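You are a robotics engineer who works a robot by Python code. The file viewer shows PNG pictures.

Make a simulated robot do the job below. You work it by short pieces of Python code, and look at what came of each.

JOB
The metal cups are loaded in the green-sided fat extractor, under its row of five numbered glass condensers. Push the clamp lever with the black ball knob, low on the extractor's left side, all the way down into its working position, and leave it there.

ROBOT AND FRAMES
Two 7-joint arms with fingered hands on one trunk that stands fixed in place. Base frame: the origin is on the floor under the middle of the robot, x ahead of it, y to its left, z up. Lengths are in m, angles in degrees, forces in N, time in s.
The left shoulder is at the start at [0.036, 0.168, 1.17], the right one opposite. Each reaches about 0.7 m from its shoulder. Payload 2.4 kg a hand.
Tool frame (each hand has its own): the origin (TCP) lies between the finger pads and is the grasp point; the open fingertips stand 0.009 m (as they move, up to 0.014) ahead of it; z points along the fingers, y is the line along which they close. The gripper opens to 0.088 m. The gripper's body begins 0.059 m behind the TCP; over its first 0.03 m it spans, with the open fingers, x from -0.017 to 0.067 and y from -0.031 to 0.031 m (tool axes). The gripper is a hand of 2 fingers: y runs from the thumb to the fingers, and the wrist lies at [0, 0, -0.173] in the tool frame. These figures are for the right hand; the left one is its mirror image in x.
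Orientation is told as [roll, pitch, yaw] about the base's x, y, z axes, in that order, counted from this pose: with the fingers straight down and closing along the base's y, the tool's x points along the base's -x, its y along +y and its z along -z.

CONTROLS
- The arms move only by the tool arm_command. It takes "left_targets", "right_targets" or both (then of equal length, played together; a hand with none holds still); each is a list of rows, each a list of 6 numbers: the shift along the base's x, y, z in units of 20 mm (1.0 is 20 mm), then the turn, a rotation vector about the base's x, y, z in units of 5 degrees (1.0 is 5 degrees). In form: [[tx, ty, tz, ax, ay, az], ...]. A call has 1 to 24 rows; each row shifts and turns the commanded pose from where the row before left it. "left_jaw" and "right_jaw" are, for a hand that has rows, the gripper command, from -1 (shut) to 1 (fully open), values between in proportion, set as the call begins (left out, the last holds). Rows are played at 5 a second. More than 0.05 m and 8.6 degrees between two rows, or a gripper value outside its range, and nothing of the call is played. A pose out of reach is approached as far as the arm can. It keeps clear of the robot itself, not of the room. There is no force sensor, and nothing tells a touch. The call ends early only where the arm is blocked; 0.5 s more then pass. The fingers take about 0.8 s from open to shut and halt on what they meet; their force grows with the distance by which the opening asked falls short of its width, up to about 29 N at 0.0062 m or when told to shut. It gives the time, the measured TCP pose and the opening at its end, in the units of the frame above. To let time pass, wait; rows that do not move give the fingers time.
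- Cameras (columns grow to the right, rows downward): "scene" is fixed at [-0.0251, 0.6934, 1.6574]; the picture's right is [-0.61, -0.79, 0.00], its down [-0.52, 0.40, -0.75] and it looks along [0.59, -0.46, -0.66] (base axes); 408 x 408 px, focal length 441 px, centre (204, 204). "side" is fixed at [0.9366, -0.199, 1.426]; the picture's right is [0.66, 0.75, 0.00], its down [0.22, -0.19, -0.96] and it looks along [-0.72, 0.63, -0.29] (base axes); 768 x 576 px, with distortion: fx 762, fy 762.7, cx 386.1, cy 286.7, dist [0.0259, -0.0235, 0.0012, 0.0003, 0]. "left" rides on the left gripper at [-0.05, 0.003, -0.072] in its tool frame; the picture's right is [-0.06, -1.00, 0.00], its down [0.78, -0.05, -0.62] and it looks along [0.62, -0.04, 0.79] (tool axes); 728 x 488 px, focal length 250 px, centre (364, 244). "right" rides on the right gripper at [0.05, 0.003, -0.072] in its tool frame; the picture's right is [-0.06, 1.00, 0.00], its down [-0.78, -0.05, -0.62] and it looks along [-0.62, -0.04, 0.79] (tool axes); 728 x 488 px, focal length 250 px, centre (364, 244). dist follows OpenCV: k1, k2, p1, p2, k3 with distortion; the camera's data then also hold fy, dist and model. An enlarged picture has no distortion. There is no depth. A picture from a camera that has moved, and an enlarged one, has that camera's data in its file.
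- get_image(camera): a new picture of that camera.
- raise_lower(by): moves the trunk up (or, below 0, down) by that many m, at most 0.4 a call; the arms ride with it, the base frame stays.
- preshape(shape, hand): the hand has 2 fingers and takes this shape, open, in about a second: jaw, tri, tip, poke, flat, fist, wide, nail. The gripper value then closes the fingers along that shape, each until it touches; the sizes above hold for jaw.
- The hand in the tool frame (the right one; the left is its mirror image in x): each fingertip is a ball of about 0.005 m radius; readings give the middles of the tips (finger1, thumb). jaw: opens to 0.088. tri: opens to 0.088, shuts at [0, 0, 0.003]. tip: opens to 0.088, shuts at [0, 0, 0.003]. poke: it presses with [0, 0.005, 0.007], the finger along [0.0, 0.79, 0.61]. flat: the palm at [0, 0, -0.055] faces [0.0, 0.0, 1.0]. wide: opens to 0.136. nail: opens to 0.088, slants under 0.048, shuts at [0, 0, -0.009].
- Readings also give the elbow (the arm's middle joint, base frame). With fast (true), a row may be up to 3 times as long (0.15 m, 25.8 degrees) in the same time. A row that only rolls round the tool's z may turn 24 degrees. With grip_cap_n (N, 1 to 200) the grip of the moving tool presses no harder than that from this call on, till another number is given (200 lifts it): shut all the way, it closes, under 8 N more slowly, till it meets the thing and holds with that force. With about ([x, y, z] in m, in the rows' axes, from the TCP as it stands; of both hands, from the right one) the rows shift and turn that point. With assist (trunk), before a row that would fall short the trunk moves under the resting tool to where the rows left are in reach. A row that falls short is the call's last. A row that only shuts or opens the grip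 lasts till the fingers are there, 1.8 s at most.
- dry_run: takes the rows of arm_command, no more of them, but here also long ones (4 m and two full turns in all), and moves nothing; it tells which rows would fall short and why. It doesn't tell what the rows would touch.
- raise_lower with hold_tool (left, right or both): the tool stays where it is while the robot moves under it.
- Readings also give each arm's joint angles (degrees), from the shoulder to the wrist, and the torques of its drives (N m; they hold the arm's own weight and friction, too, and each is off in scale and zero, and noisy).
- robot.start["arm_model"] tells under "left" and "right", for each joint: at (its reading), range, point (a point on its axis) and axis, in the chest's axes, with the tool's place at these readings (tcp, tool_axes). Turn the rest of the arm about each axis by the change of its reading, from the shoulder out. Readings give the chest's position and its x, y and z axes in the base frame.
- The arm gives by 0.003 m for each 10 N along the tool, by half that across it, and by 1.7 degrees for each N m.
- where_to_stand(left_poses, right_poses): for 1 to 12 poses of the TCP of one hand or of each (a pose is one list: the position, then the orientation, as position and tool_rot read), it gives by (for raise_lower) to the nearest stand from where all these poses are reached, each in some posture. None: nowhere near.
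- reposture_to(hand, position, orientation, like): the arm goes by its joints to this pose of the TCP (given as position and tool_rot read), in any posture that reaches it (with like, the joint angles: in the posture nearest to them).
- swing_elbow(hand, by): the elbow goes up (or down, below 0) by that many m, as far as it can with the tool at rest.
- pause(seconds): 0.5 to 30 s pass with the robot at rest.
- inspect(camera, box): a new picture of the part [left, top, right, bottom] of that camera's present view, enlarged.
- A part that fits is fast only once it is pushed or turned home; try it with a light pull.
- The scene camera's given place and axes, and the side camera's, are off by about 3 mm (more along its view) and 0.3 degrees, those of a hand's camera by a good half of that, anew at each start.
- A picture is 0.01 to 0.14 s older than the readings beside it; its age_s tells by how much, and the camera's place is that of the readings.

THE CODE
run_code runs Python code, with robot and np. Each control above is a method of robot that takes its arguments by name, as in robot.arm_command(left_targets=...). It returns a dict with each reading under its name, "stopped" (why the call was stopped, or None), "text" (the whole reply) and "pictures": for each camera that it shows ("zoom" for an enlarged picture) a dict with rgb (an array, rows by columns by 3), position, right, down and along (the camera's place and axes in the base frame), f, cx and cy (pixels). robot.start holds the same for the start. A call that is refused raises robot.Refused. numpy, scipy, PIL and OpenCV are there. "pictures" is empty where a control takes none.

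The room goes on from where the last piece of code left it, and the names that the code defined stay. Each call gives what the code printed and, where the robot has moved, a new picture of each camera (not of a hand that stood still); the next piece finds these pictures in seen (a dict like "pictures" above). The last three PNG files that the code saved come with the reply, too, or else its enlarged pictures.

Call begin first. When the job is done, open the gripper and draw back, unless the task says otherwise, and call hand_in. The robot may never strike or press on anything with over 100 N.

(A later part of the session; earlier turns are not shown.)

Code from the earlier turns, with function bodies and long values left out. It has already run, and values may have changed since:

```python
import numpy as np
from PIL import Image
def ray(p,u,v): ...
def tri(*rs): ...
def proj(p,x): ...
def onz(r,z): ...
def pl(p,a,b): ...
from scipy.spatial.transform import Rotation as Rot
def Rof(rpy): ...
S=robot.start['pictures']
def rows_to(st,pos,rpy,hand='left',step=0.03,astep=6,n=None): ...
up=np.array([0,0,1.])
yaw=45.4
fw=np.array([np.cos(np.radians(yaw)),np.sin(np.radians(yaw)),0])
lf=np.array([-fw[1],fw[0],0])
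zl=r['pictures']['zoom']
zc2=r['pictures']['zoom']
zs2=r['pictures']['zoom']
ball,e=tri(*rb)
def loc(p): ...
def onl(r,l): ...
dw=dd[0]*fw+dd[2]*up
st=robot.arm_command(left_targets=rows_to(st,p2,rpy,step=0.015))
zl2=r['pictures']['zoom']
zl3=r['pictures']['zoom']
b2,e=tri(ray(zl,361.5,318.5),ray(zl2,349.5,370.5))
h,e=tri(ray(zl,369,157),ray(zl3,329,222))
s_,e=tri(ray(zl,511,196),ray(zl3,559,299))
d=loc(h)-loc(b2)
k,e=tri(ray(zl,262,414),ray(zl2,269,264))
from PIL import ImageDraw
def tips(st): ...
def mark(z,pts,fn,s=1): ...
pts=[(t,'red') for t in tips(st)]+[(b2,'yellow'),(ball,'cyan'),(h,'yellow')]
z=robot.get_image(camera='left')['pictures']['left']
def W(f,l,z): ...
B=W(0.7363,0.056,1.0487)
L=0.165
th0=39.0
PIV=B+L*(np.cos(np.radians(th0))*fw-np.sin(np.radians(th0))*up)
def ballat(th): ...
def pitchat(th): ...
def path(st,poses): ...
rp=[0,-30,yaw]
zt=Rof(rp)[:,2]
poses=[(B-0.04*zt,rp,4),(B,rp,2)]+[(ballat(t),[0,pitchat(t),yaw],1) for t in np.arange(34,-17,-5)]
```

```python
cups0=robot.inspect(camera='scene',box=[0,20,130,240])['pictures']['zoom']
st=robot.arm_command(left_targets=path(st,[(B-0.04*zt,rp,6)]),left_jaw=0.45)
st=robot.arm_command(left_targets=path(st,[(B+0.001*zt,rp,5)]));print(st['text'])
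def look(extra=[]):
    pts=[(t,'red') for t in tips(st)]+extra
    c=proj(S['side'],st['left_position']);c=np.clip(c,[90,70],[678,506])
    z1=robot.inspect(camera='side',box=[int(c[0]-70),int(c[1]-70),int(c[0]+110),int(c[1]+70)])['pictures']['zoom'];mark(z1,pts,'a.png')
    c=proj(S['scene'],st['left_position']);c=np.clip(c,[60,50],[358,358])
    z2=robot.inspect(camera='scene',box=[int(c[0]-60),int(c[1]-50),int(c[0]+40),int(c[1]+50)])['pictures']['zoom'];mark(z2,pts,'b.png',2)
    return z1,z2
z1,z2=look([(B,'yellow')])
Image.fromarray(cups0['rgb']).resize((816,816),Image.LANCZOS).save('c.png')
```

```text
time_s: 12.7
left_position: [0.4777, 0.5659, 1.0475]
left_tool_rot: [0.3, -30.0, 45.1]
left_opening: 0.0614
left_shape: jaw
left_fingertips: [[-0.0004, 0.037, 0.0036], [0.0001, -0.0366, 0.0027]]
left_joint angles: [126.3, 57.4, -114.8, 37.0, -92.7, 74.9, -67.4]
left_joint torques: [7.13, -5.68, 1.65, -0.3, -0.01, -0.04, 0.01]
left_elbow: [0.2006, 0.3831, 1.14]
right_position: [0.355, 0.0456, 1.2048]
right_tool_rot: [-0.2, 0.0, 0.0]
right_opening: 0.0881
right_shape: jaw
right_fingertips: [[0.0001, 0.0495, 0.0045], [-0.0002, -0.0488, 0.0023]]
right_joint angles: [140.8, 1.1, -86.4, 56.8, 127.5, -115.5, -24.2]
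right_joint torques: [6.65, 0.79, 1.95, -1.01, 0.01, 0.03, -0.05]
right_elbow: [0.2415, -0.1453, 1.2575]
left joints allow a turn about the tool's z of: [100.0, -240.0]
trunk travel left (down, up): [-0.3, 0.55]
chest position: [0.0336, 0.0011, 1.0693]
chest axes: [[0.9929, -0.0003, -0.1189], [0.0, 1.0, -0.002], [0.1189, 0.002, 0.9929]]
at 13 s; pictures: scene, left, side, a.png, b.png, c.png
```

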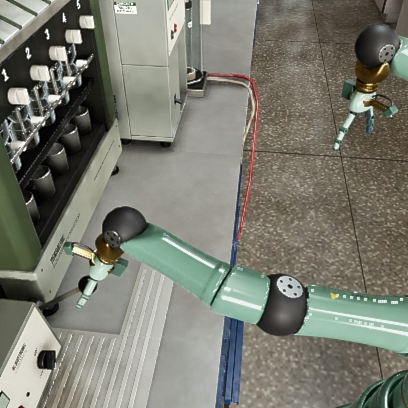

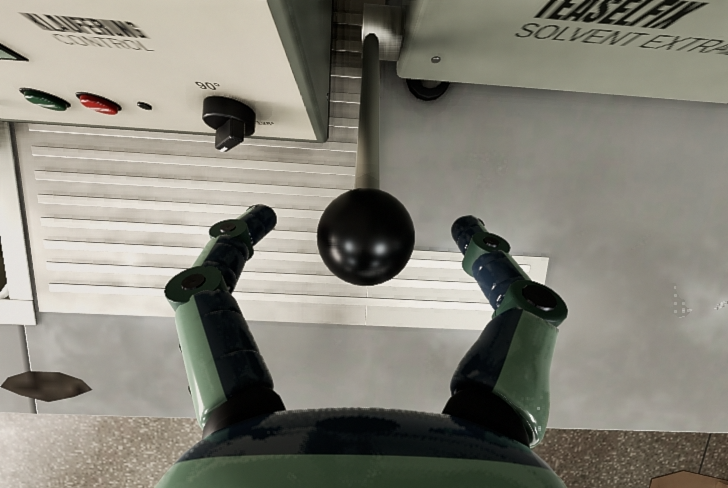

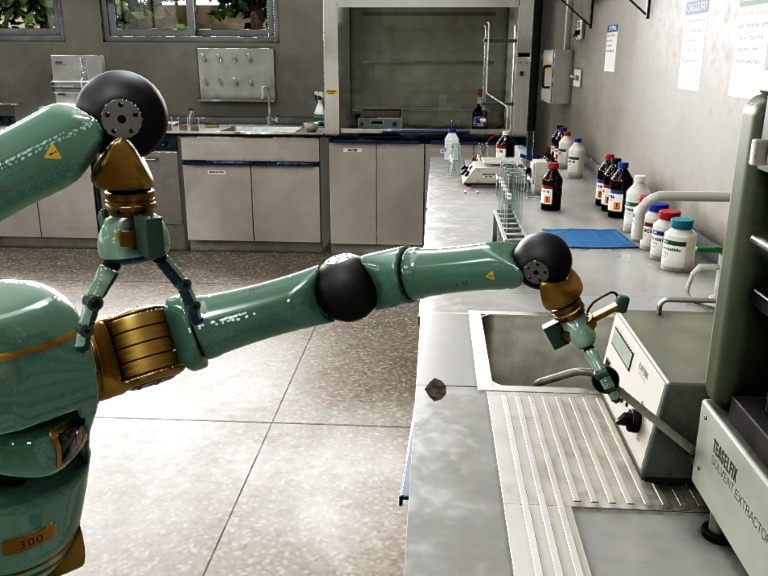

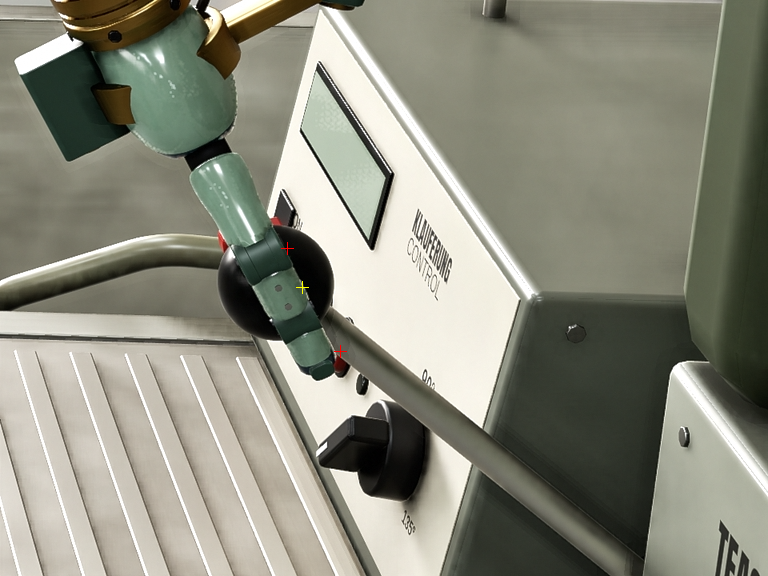

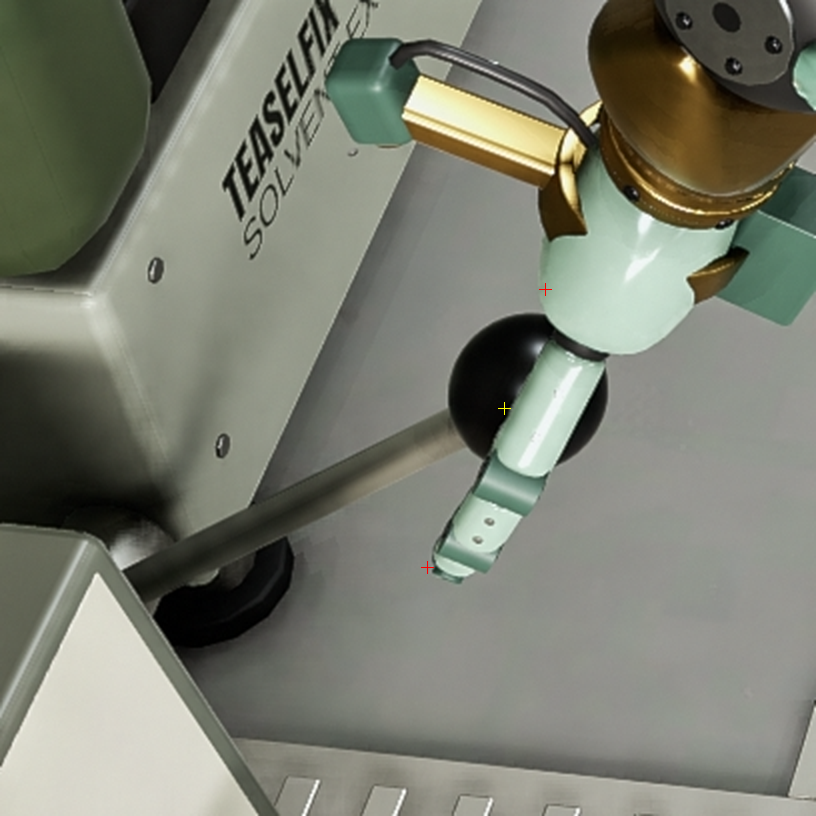

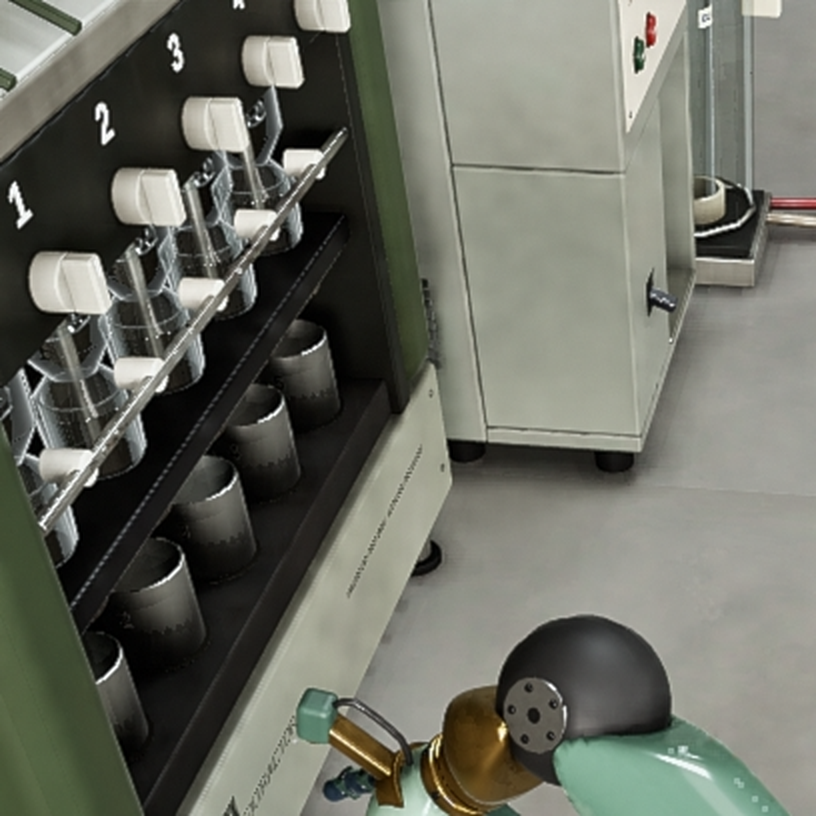

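```python
R=Rof(st['left_tool_rot'])
st=robot.arm_command(left_targets=[list(map(float,np.r_[(R@np.array([0.0013,-0.0005,0]))/0.02,0,0,0]))]);print(st['left_position'],st['left_tool_rot'])
free0=st
st=robot.arm_command(left_targets=[[0]*6]*5,left_jaw=-1,grip_cap_n=22);print(st['text'])
z1,z2=look([(B,'yellow')])
```

```text
[0.478, 0.5629, 1.0476] [0.2, -30.0, 45.1]
time_s: 16.2
left_position: [0.4788, 0.565, 1.0435]
left_tool_rot: [0.2, -29.9, 45.0]
left_opening: 0.0245
left_shape: jaw
left_fingertips: [[0.0005, 0.0181, 0.0035], [-0.0007, -0.0149, 0.002]]
left_joint angles: [126.5, 57.9, -114.9, 38.4, -93.0, 74.8, -66.6]
left_joint torques: [10.18, -5.04, 2.32, -0.81, -0.44, -0.11, 0.04]
left_elbow: [0.1989, 0.3831, 1.138]
right_position: [0.3555, 0.0473, 1.2042]
right_tool_rot: [-0.2, 0.0, 0.0]
right_opening: 0.0881
right_shape: jaw
right_fingertips: [[0.0001, 0.0495, 0.0045], [-0.0002, -0.0488, 0.0023]]
right_joint angles: [141.0, 1.4, -86.3, 57.2, 127.6, -115.5, -23.9]
right_joint torques: [6.8, 1.53, 2.12, -0.79, 0.04, 0.02, -0.01]
right_elbow: [0.2409, -0.1453, 1.2589]
left joints allow a turn about the tool's z of: [100.0, -240.0]
trunk travel left (down, up): [-0.3, 0.55]
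chest position: [0.0336, 0.003, 1.0692]
chest axes: [[0.9927, -0.0005, -0.1204], [0.0001, 1.0, -0.0027], [0.1204, 0.0027, 0.9927]]
at 16 s; pictures: scene, left, side, a.png, b.png
```

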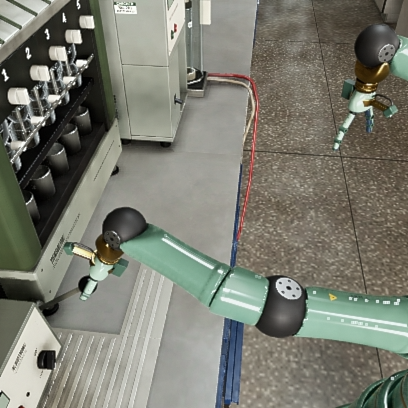

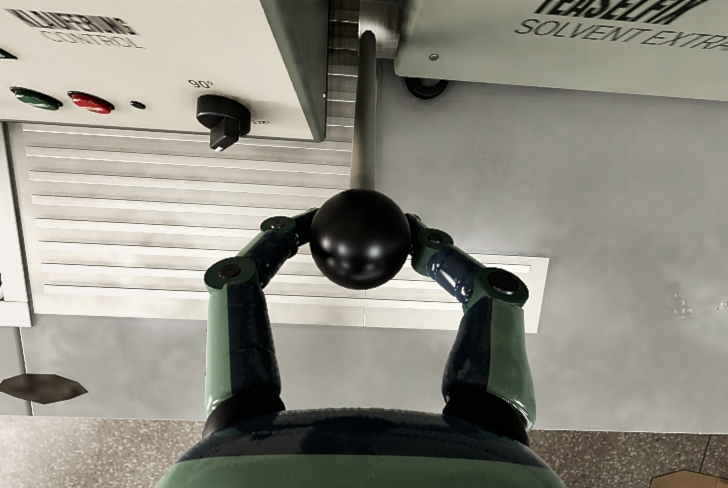

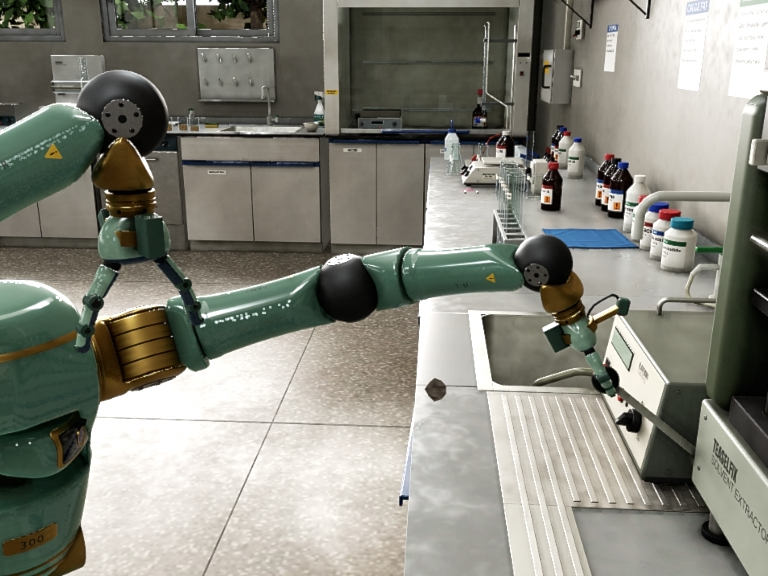

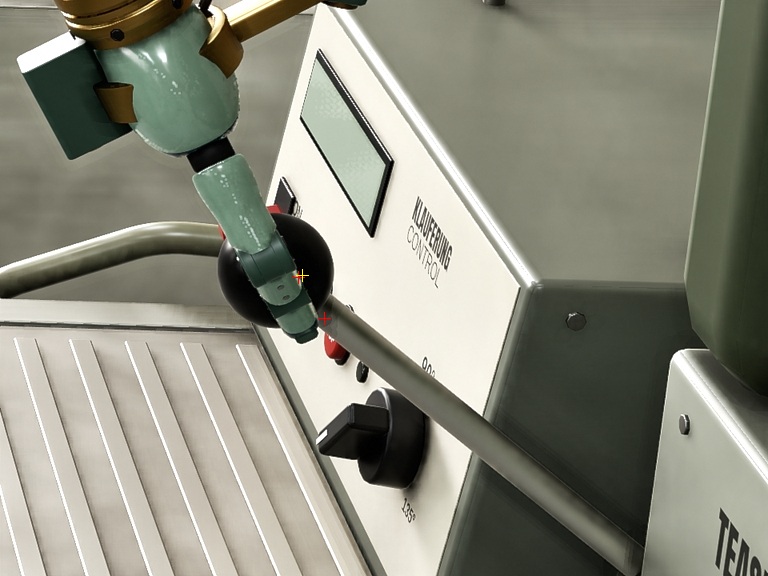

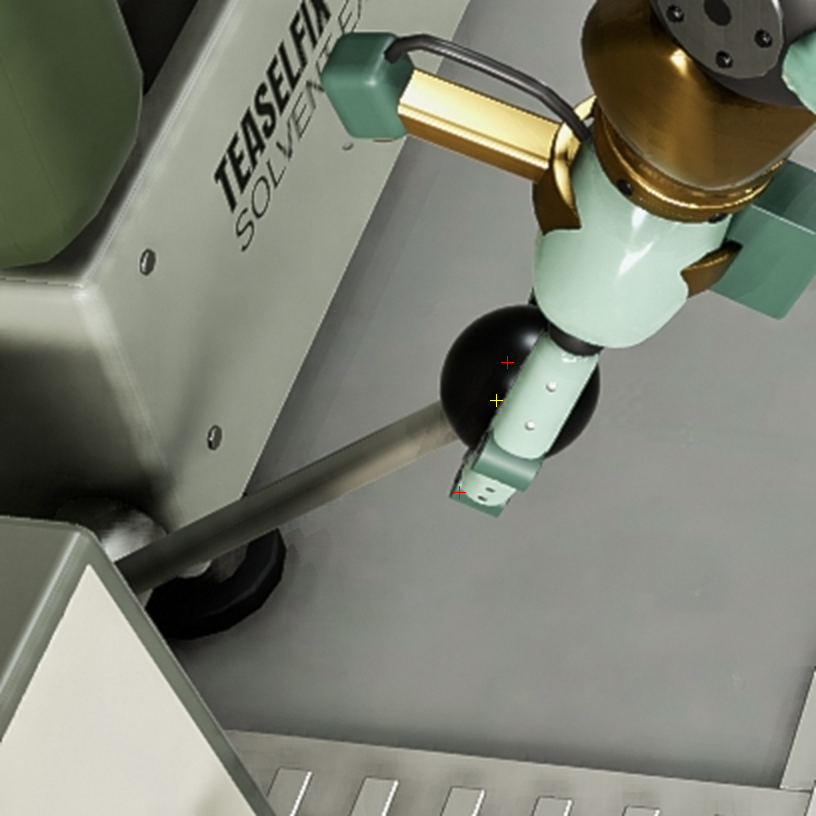

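```python
AM=robot.start['arm_model']['left']
def jac(st):
    q=np.array(st['left_joint angles'])-np.array(AM['at'])
    Rm=np.eye(3);t=np.zeros(3);P=[];A=[]
    for i in range(7):
        p=Rm@np.array(AM['point'][i])+t;a=Rm@np.array(AM['axis'][i]);P.append(p);A.append(a)
        Q=Rot.from_rotvec(a/np.linalg.norm(a)*q[i],degrees=True).as_matrix();Rm=Q@Rm;t=Q@(t-p)+p
    tcp=Rm@np.array(AM['tcp'])+t;C=np.array(st['chest axes']).T
    return np.array([C@np.cross(A[i],tcp-P[i]) for i in range(7)]),C@tcp+np.array(st['chest position'])
def force(st,ref):
    J,_=jac(st);dt=np.array(st['left_joint torques'])-np.array(ref['left_joint torques'])
    w=np.array([1,1,1.5,1.5,3,3,3.]);return np.linalg.lstsq(J*w[:,None],dt*w,rcond=None)[0]
print('force by hand on lever',loc(force(st,free0)),jac(st)[1])
cmd={'left_position':np.array(free0['left_position']),'left_tool_rot':[0.2,-30,45.1]}
off_t=Rof(cmd['left_tool_rot']).T@(cmd['left_position']-B);print(off_t)
th=th0
def arc(to,step=2.0,**kw):
    global th,st,cmd
    n=int(np.ceil(abs(to-th)/step));poses=[]
    for t in np.linspace(th,to,n+1)[1:]:
        r=[0.2,pitchat(t),45.1];poses.append((ballat(t)+Rof(r)@off_t,r,1))
    st=robot.arm_command(left_targets=path(cmd,poses),**kw)
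    cmd={'left_position':poses[-1][0],'left_tool_rot':poses[-1][1]};th=to
    rep()
def rep():
    p=np.array(st['left_position']);d=loc(p-PIV)
    print('th cmd',th,'stopped',st['stopped'],'tcp angle %.1f r %.4f'%(np.degrees(np.arctan2(d[2],-d[0])),np.hypot(d[0],d[2])),'err',loc(p-cmd['left_position']),'rot',st['left_tool_rot'],'open',st['left_opening'],st['left_fingertips'],'F',loc(force(st,free0)),st['left_joint torques'])
arc(34);arc(29)
z1,z2=look()
```

```text
force by hand on lever [-2.8983  3.0741  6.8381] [0.475  0.5622 1.047 ]
[ 0.0004 -0.0011  0.001 ]
th cmd 34 stopped None tcp angle 33.4 r 0.1608 err [ 0.0023  0.0009 -0.0027] rot [0.2, -32.9, 45.0] open 0.0242 [[0.0005, 0.0181, 0.0035], [-0.0007, -0.0149, 0.002]] F [-7.1004  2.9996  3.3743] [7.88, -4.97, 2.29, -0.31, -0.11, 0.76, 0.06]
th cmd 29 stopped None tcp angle 27.7 r 0.1606 err [ 0.002   0.0011 -0.0042] rot [-0.3, -36.3, 45.2] open 0.0242 [[0.0005, 0.0181, 0.0035], [-0.0007, -0.0149, 0.002]] F [-9.2702  1.0973  3.2754] [6.9, -6.21, 2.96, 0.57, 0.28, 0.82, 0.05]
at 18 s; pictures: scene, left, side, a.png, b.png
```

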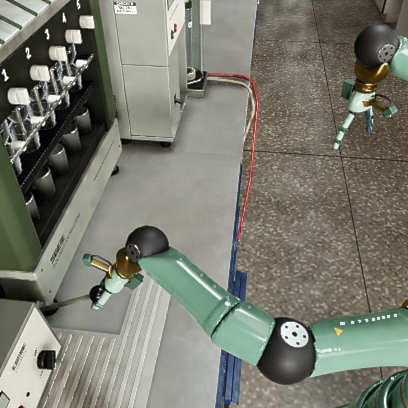

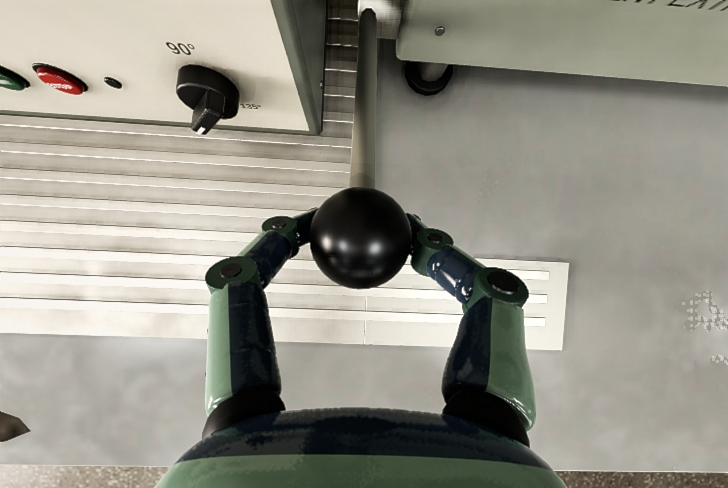

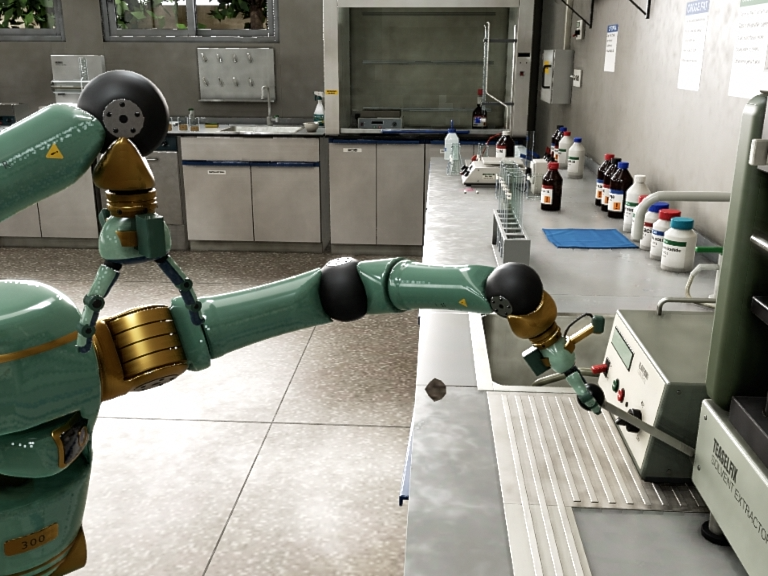

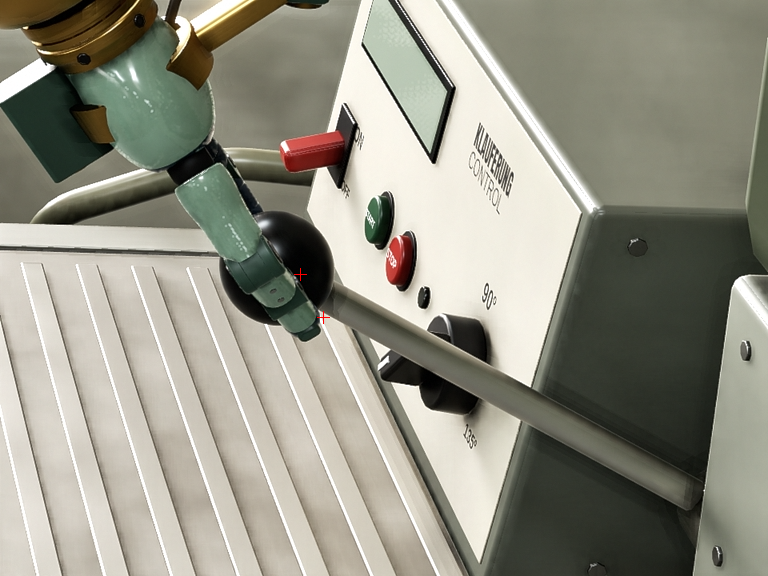

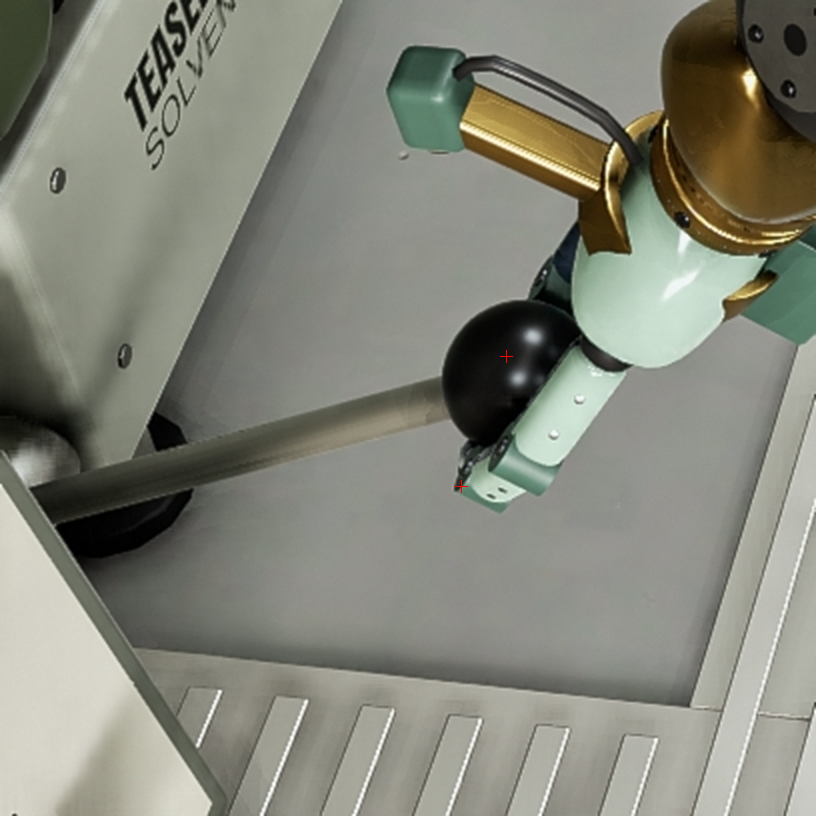

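```python
off_t=off_t+np.array([0,0.0005,0.002])
def lag():
    e=np.array(st['left_position'])-cmd['left_position'];t=np.radians(th)
    return e@(np.sin(t)*fw+np.cos(t)*up)
for t in (24,19,14,10):
    arc(t);print('lag',lag())
    if lag()>0.002 or st['stopped']:break
z1,z2=look()
```

```text
th cmd 24 stopped None tcp angle 22.7 r 0.1591 err [ 0.0024  0.0003 -0.0031] rot [-0.1, -39.3, 44.8] open 0.0238 [[0.0005, 0.0181, 0.0035], [-0.0007, -0.0149, 0.002]] F [-7.5917  1.5425  1.5756] [5.77, -5.32, 2.64, 0.42, 0.24, 0.72, 0.05]
lag -0.0018424567690574337
th cmd 19 stopped None tcp angle 18.4 r 0.1594 err [ 0.0031  0.0003 -0.0008] rot [-0.2, -42.6, 45.1] open 0.0238 [[0.0005, 0.0181, 0.0035], [-0.0007, -0.0149, 0.002]] F [-10.729    3.2403   2.1238] [5.39, -4.26, 2.6, 0.61, 0.31, 1.02, 0.05]
lag 0.0002589937483535563
th cmd 14 stopped None tcp angle 12.7 r 0.1597 err [ 0.0024  0.0011 -0.0025] rot [0.0, -45.9, 45.0] open 0.0237 [[0.0, 0.0164, 0.0025], [-0.0007, -0.0149, 0.002]] F [-12.762    3.675    1.3706] [4.31, -3.56, 2.33, 0.96, 0.54, 1.11, 0.05]
lag -0.001821566313402153
th cmd 10 stopped None tcp angle 8.7 r 0.1590 err [ 0.0034  0.0012 -0.0024] rot [0.1, -48.8, 45.1] open 0.0236 [[0.0, 0.0164, 0.0025], [-0.0007, -0.0149, 0.002]] F [-15.5422   4.0548   2.1414] [4.24, -3.17, 2.3, 1.4, 0.7, 1.09, 0.0]
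lag -0.0017820541154854436
at 22 s; pictures: scene, left, side, a.png, b.png
```

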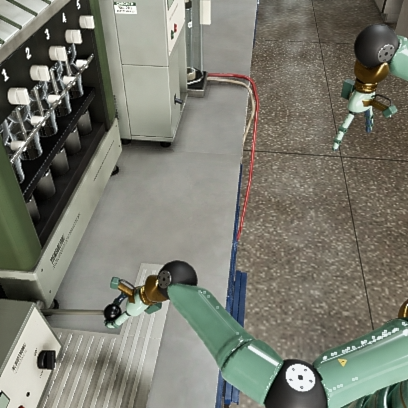

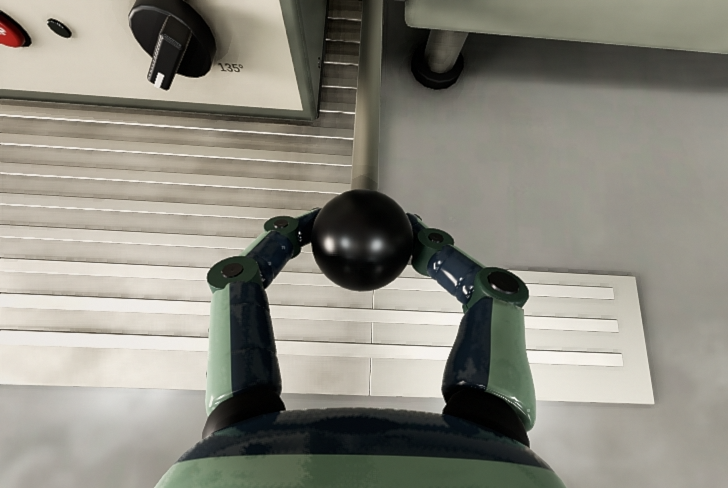

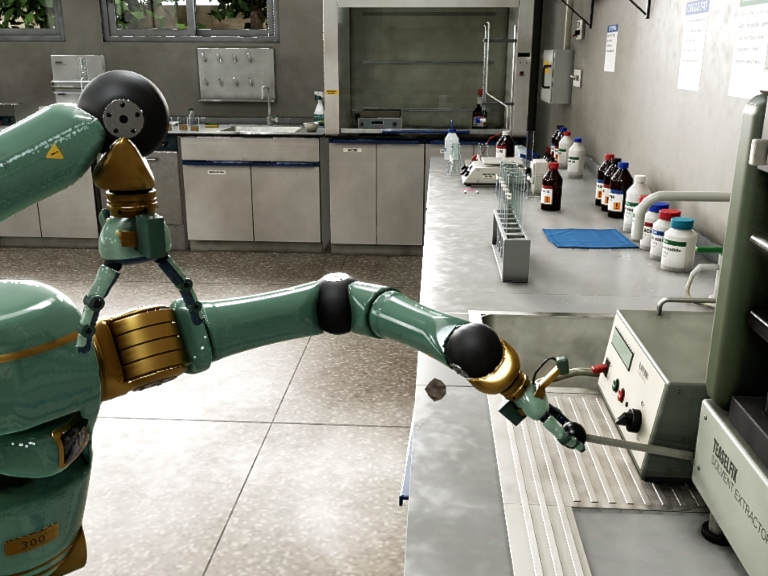

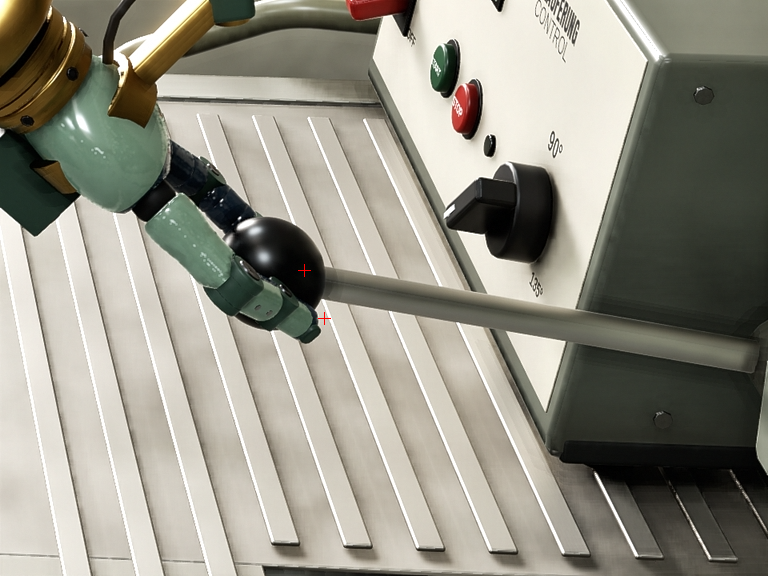

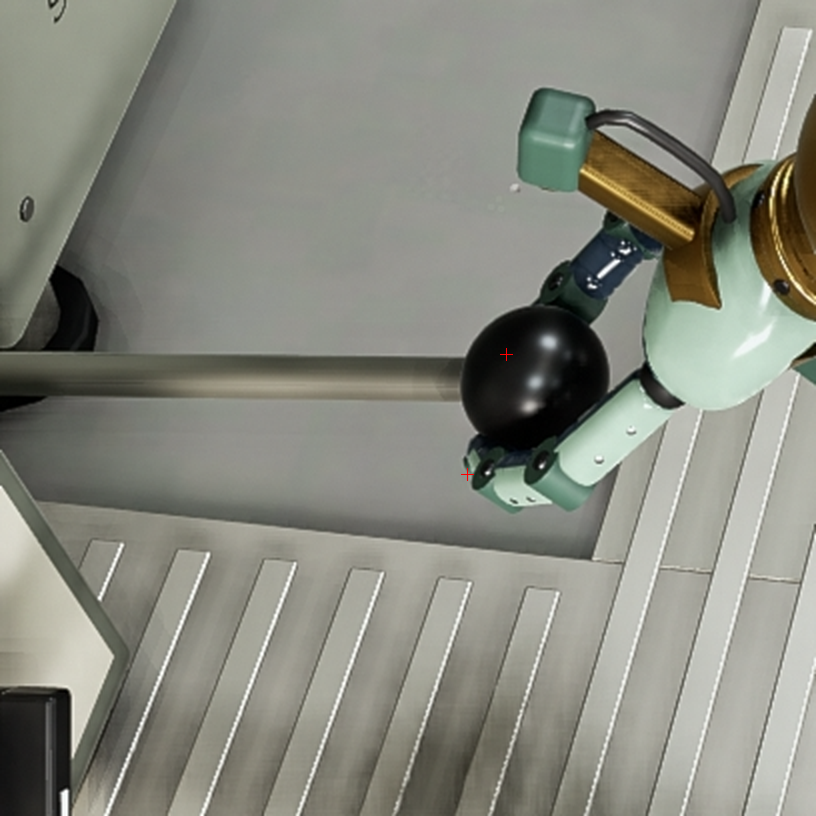

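```python
PIV=PIV+0.003*fw
def pitchat(th): return max(-30-0.65*(th0-th),-53)
for t in (7,4,1,-2,-5):
    arc(t,step=1.5);print('lag',lag())
    if lag()>0.0015 or st['stopped']:break
z1,z2=look()
z=robot.inspect(camera='scene',box=[0,20,130,240])['pictures']['zoom']
Image.fromarray(z['rgb']).resize((816,816),Image.LANCZOS).save('c.png')
```

```text
th cmd 7 stopped None tcp angle 6.4 r 0.1609 err [ 0.0018  0.0017 -0.    ] rot [0.0, -50.7, 45.1] open 0.0233 [[0.0, 0.0164, 0.0025], [-0.0007, -0.0149, 0.002]] F [-9.3531  4.271   0.0549] [3.46, -2.71, 2.05, 0.12, 0.49, 0.83, 0.01]
lag 0.0001891738336900901
th cmd 4 stopped None tcp angle 2.8 r 0.1618 err [ 0.0009 -0.0004 -0.0013] rot [0.0, -52.8, 44.8] open 0.0233 [[0.0, 0.0164, 0.0025], [-0.0007, -0.0149, 0.002]] F [-11.3698   3.9634  -0.0799] [3.09, -2.52, 1.72, 0.82, 0.55, 0.75, 0.06]
lag -0.0012351017208007333
th cmd 1 stopped None tcp angle 0.3 r 0.1621 err [0.0008 0.0011 0.0002] rot [0.0, -52.9, 44.8] open 0.0233 [[0.0, 0.0164, 0.0025], [-0.0007, -0.0149, 0.002]] F [-11.897    3.956   -1.1769] [2.49, -2.6, 1.23, 0.87, 0.75, 0.85, 0.08]
lag 0.0002341875256059131
th cmd -2 stopped None tcp angle -3.1 r 0.1597 err [ 0.0032  0.0014 -0.0006] rot [0.0, -52.9, 44.8] open 0.0233 [[0.0, 0.0164, 0.0025], [-0.0007, -0.0149, 0.002]] F [-14.023    4.9467  -0.7644] [2.46, -1.63, 1.02, 0.97, 0.89, 0.91, 0.05]
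lag -0.0007537811109092613
th cmd -5 stopped None tcp angle -6.5 r 0.1641 err [-0.0008  0.0016 -0.0021] rot [0.1, -52.5, 44.9] open 0.0124 [[0.0002, 0.0017, -0.0029], [0.0003, -0.0037, -0.0013]] F [-2.0847  2.7574  4.0229] [5.9, -4.64, 3.68, -0.96, -0.41, 0.16, 0.03]
lag -0.0020391084595993473
at 26 s; pictures: scene, left, side, a.png, b.png, c.png
```

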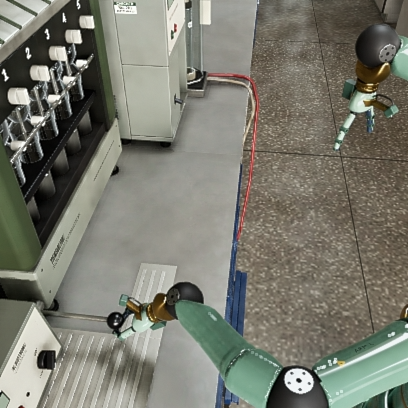

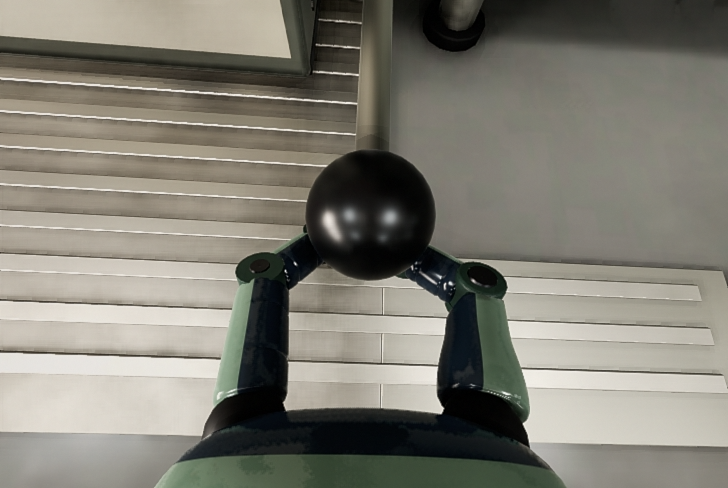

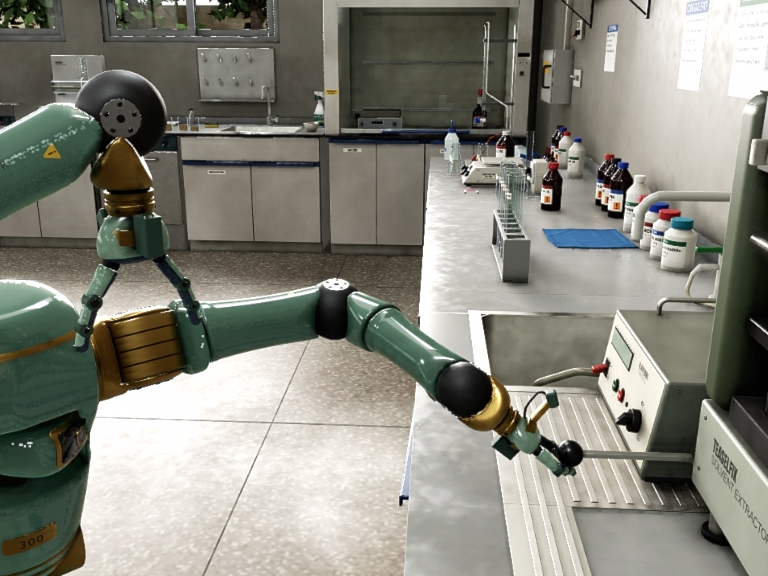

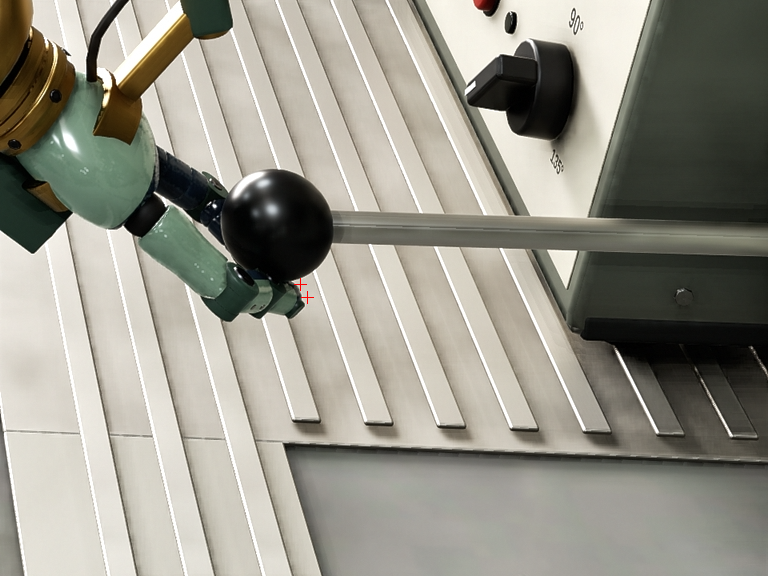

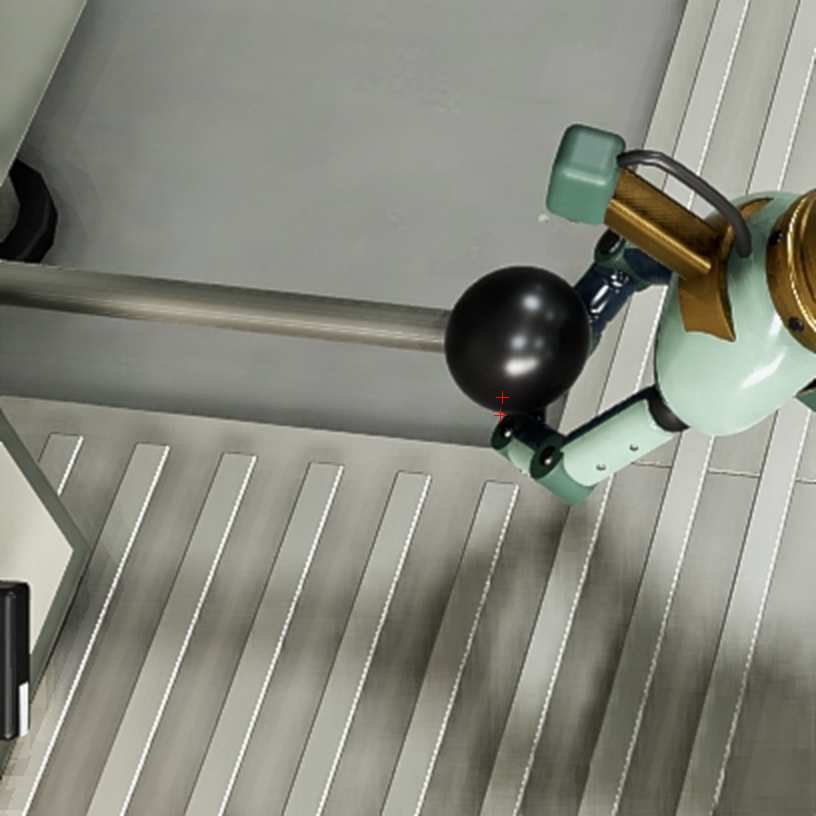

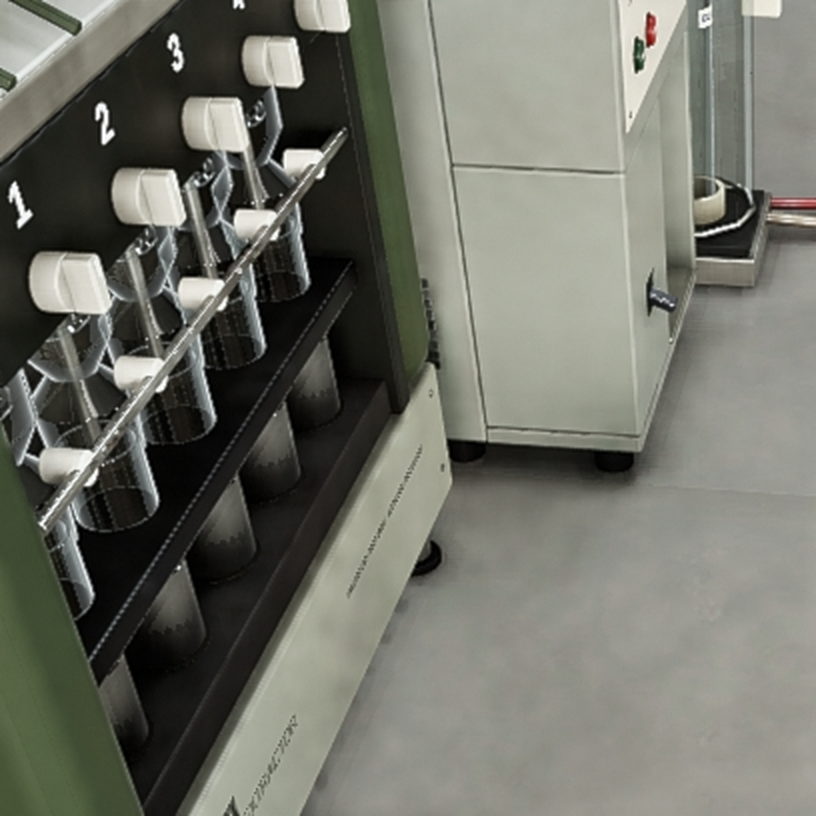

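```python
def ballpos(z1,uv1,z2,uv2): 
    p,e=tri(ray(z1,*uv1),ray(z2,*uv2));return p,e
p,e=ballpos(z1,(277,224),z2,(518/2,339/2))
p00,_=tri(ray(zs2,180.5,115),ray(zc2,691/2,255.5/2))
print('now',loc(p),e,'start',loc(p00),'in arm frame',loc(p-p00+B))
zA=robot.inspect(camera='side',box=[540,400,720,520])['pictures']['zoom']
st=robot.arm_command(left_targets=[[0]*6]*5,left_jaw=0.6);print(st['left_opening'],st['left_position'])
R=Rof(st['left_tool_rot'])
st=robot.arm_command(left_targets=path(st,[(np.array(st['left_position'])-0.06*R[:,2]+0.01*up,st['left_tool_rot'],6)]));print(st['text'])
zB=robot.inspect(camera='side',box=[540,400,720,520])['pictures']['zoom']
Image.fromarray(zA['rgb']).save('a.png');Image.fromarray(zB['rgb']).save('b.png')
```

```text
now [0.6943 0.0537 0.9517] [0.0017615929012338488, 0.0017615929012336751] start [0.7297 0.054  1.0516] in arm frame [0.7009 0.0556 0.9488]
0.0705 [0.4538, 0.5413, 0.9269]
time_s: 30.0
left_position: [0.4191, 0.5092, 0.9747]
left_tool_rot: [0.1, -52.5, 45.0]
left_opening: 0.0705
left_shape: jaw
left_fingertips: [[0.0, 0.0404, 0.004], [-0.0003, -0.0416, 0.0037]]
left_joint angles: [125.7, 91.3, -115.6, 104.2, -136.8, 67.6, -23.4]
left_joint torques: [3.9, -6.15, 2.86, -0.15, -0.1, -0.05, 0.0]
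left_elbow: [0.0733, 0.4367, 1.0653]
right_position: [0.355, 0.0474, 1.2062]
right_tool_rot: [-0.2, 0.0, 0.0]
right_opening: 0.0881
right_shape: jaw
right_fingertips: [[0.0001, 0.0495, 0.0045], [-0.0002, -0.0488, 0.0023]]
right_joint angles: [140.7, 1.1, -86.4, 56.6, 127.4, -115.5, -24.3]
right_joint torques: [6.62, 0.69, 1.98, -1.01, 0.01, 0.03, -0.02]
right_elbow: [0.2403, -0.1452, 1.2571]
left joints allow a turn about the tool's z of: [150.0, -190.0]
trunk travel left (down, up): [-0.3, 0.55]
chest position: [0.0323, 0.0027, 1.0697]
chest axes: [[0.993, -0.0002, -0.1184], [0.0, 1.0, -0.002], [0.1184, 0.002, 0.993]]
at 30 s; pictures: scene, left, side, a.png, b.png
```

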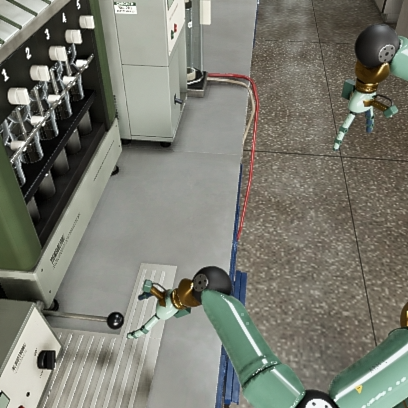

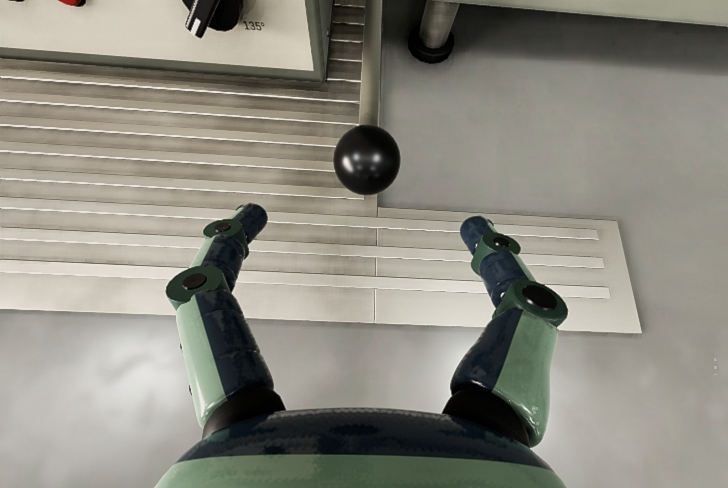

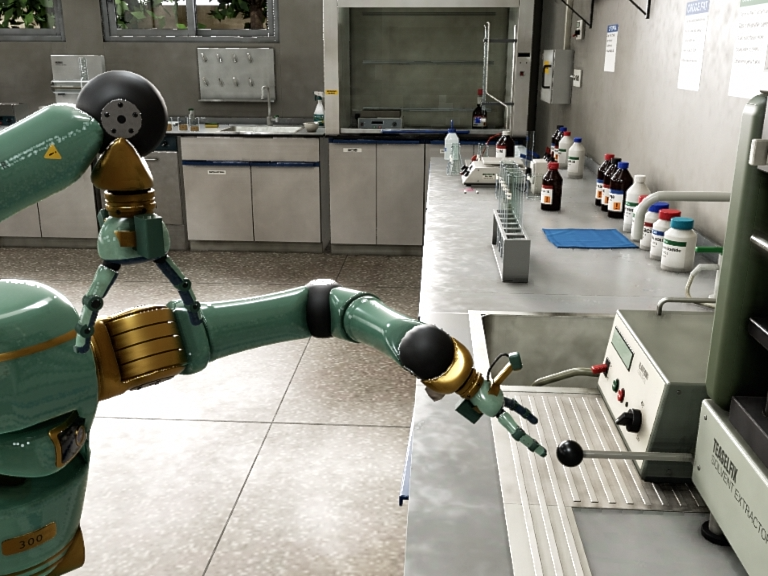

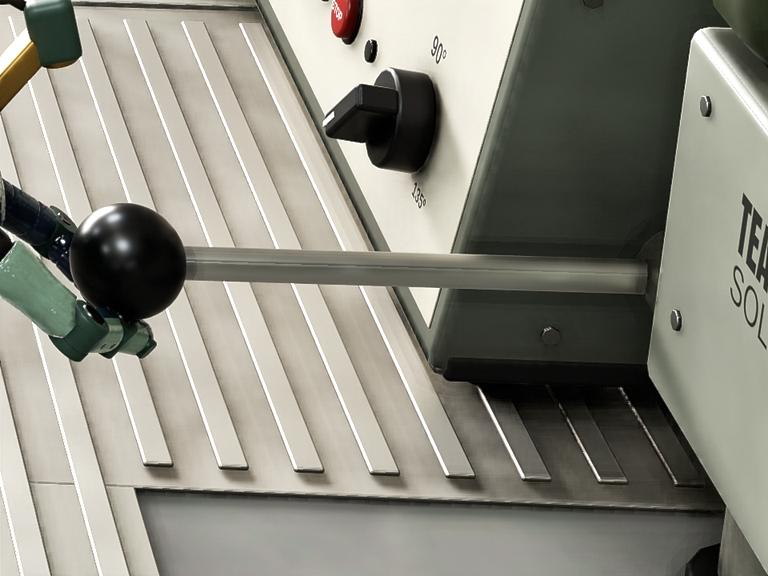

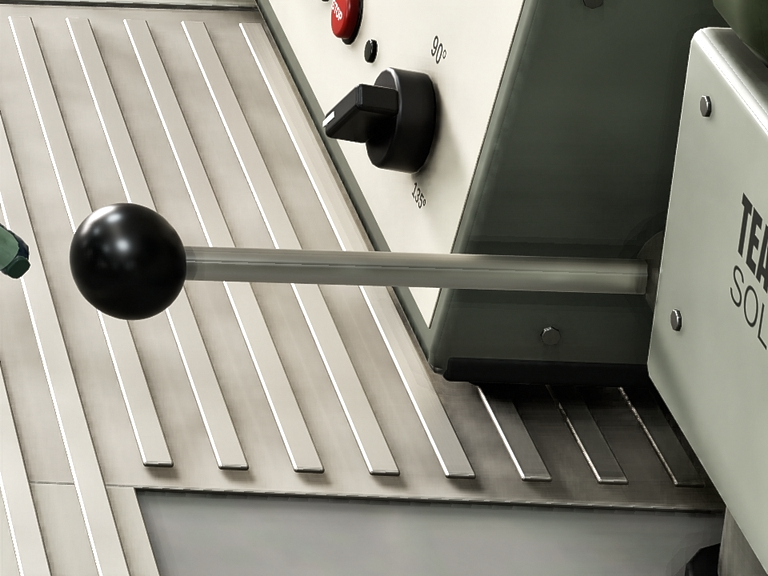

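```python
B1=W(0.7009,0.056,0.9488)
rp=[0,-20,yaw]
rows=path(st,[(B1+0.075*up-0.015*fw,rp,10)])
print(robot.dry_run(left_targets=rows+path({'left_position':B1+0.075*up-0.015*fw,'left_tool_rot':rp},[(B1-0.03*up,rp,5)]))['text'])
st=robot.arm_command(left_targets=rows)
st=robot.preshape(shape='fist',hand='left');print(st['text'])
z1,z2=look([(B1,'yellow'),(np.array(st['left_position']),'cyan')])
```

```text
every row is in reach
left fingertips at the last pose, as now bent (base frame): [[0.426, 0.567, 0.914], [0.484, 0.509, 0.915]]
time_s: 34.1
left_position: [0.4428, 0.5249, 1.0222]
left_tool_rot: [0.2, -20.2, 45.5]
left_opening: 0.0
left_shape: fist
left_fingertips: [[-0.0002, -0.0211, -0.0311], [-0.0006, -0.0123, 0.0036]]
left_joint angles: [128.1, 66.6, -111.7, 56.8, -95.5, 85.9, -56.7]
left_joint torques: [6.52, -5.97, 2.31, -0.1, 0.01, -0.03, -0.02]
left_elbow: [0.1654, 0.4097, 1.1306]
right_position: [0.355, 0.0474, 1.2062]
right_tool_rot: [-0.2, 0.0, 0.0]
right_opening: 0.0881
right_shape: jaw
right_fingertips: [[0.0001, 0.0495, 0.0045], [-0.0002, -0.0488, 0.0023]]
right_joint angles: [140.5, 1.4, -86.5, 57.4, 127.4, -115.2, -24.0]
right_joint torques: [6.81, 1.01, 2.06, -1.01, 0.02, 0.03, -0.01]
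right_elbow: [0.2409, -0.1464, 1.2593]
trunk travel left (down, up): [-0.3, 0.55]
chest position: [0.0325, 0.0013, 1.0714]
chest axes: [[0.9931, -0.0002, -0.1177], [0.0, 1.0, -0.002], [0.1177, 0.002, 0.9931]]
at 34 s; pictures: scene, left, side, a.png, b.png
```

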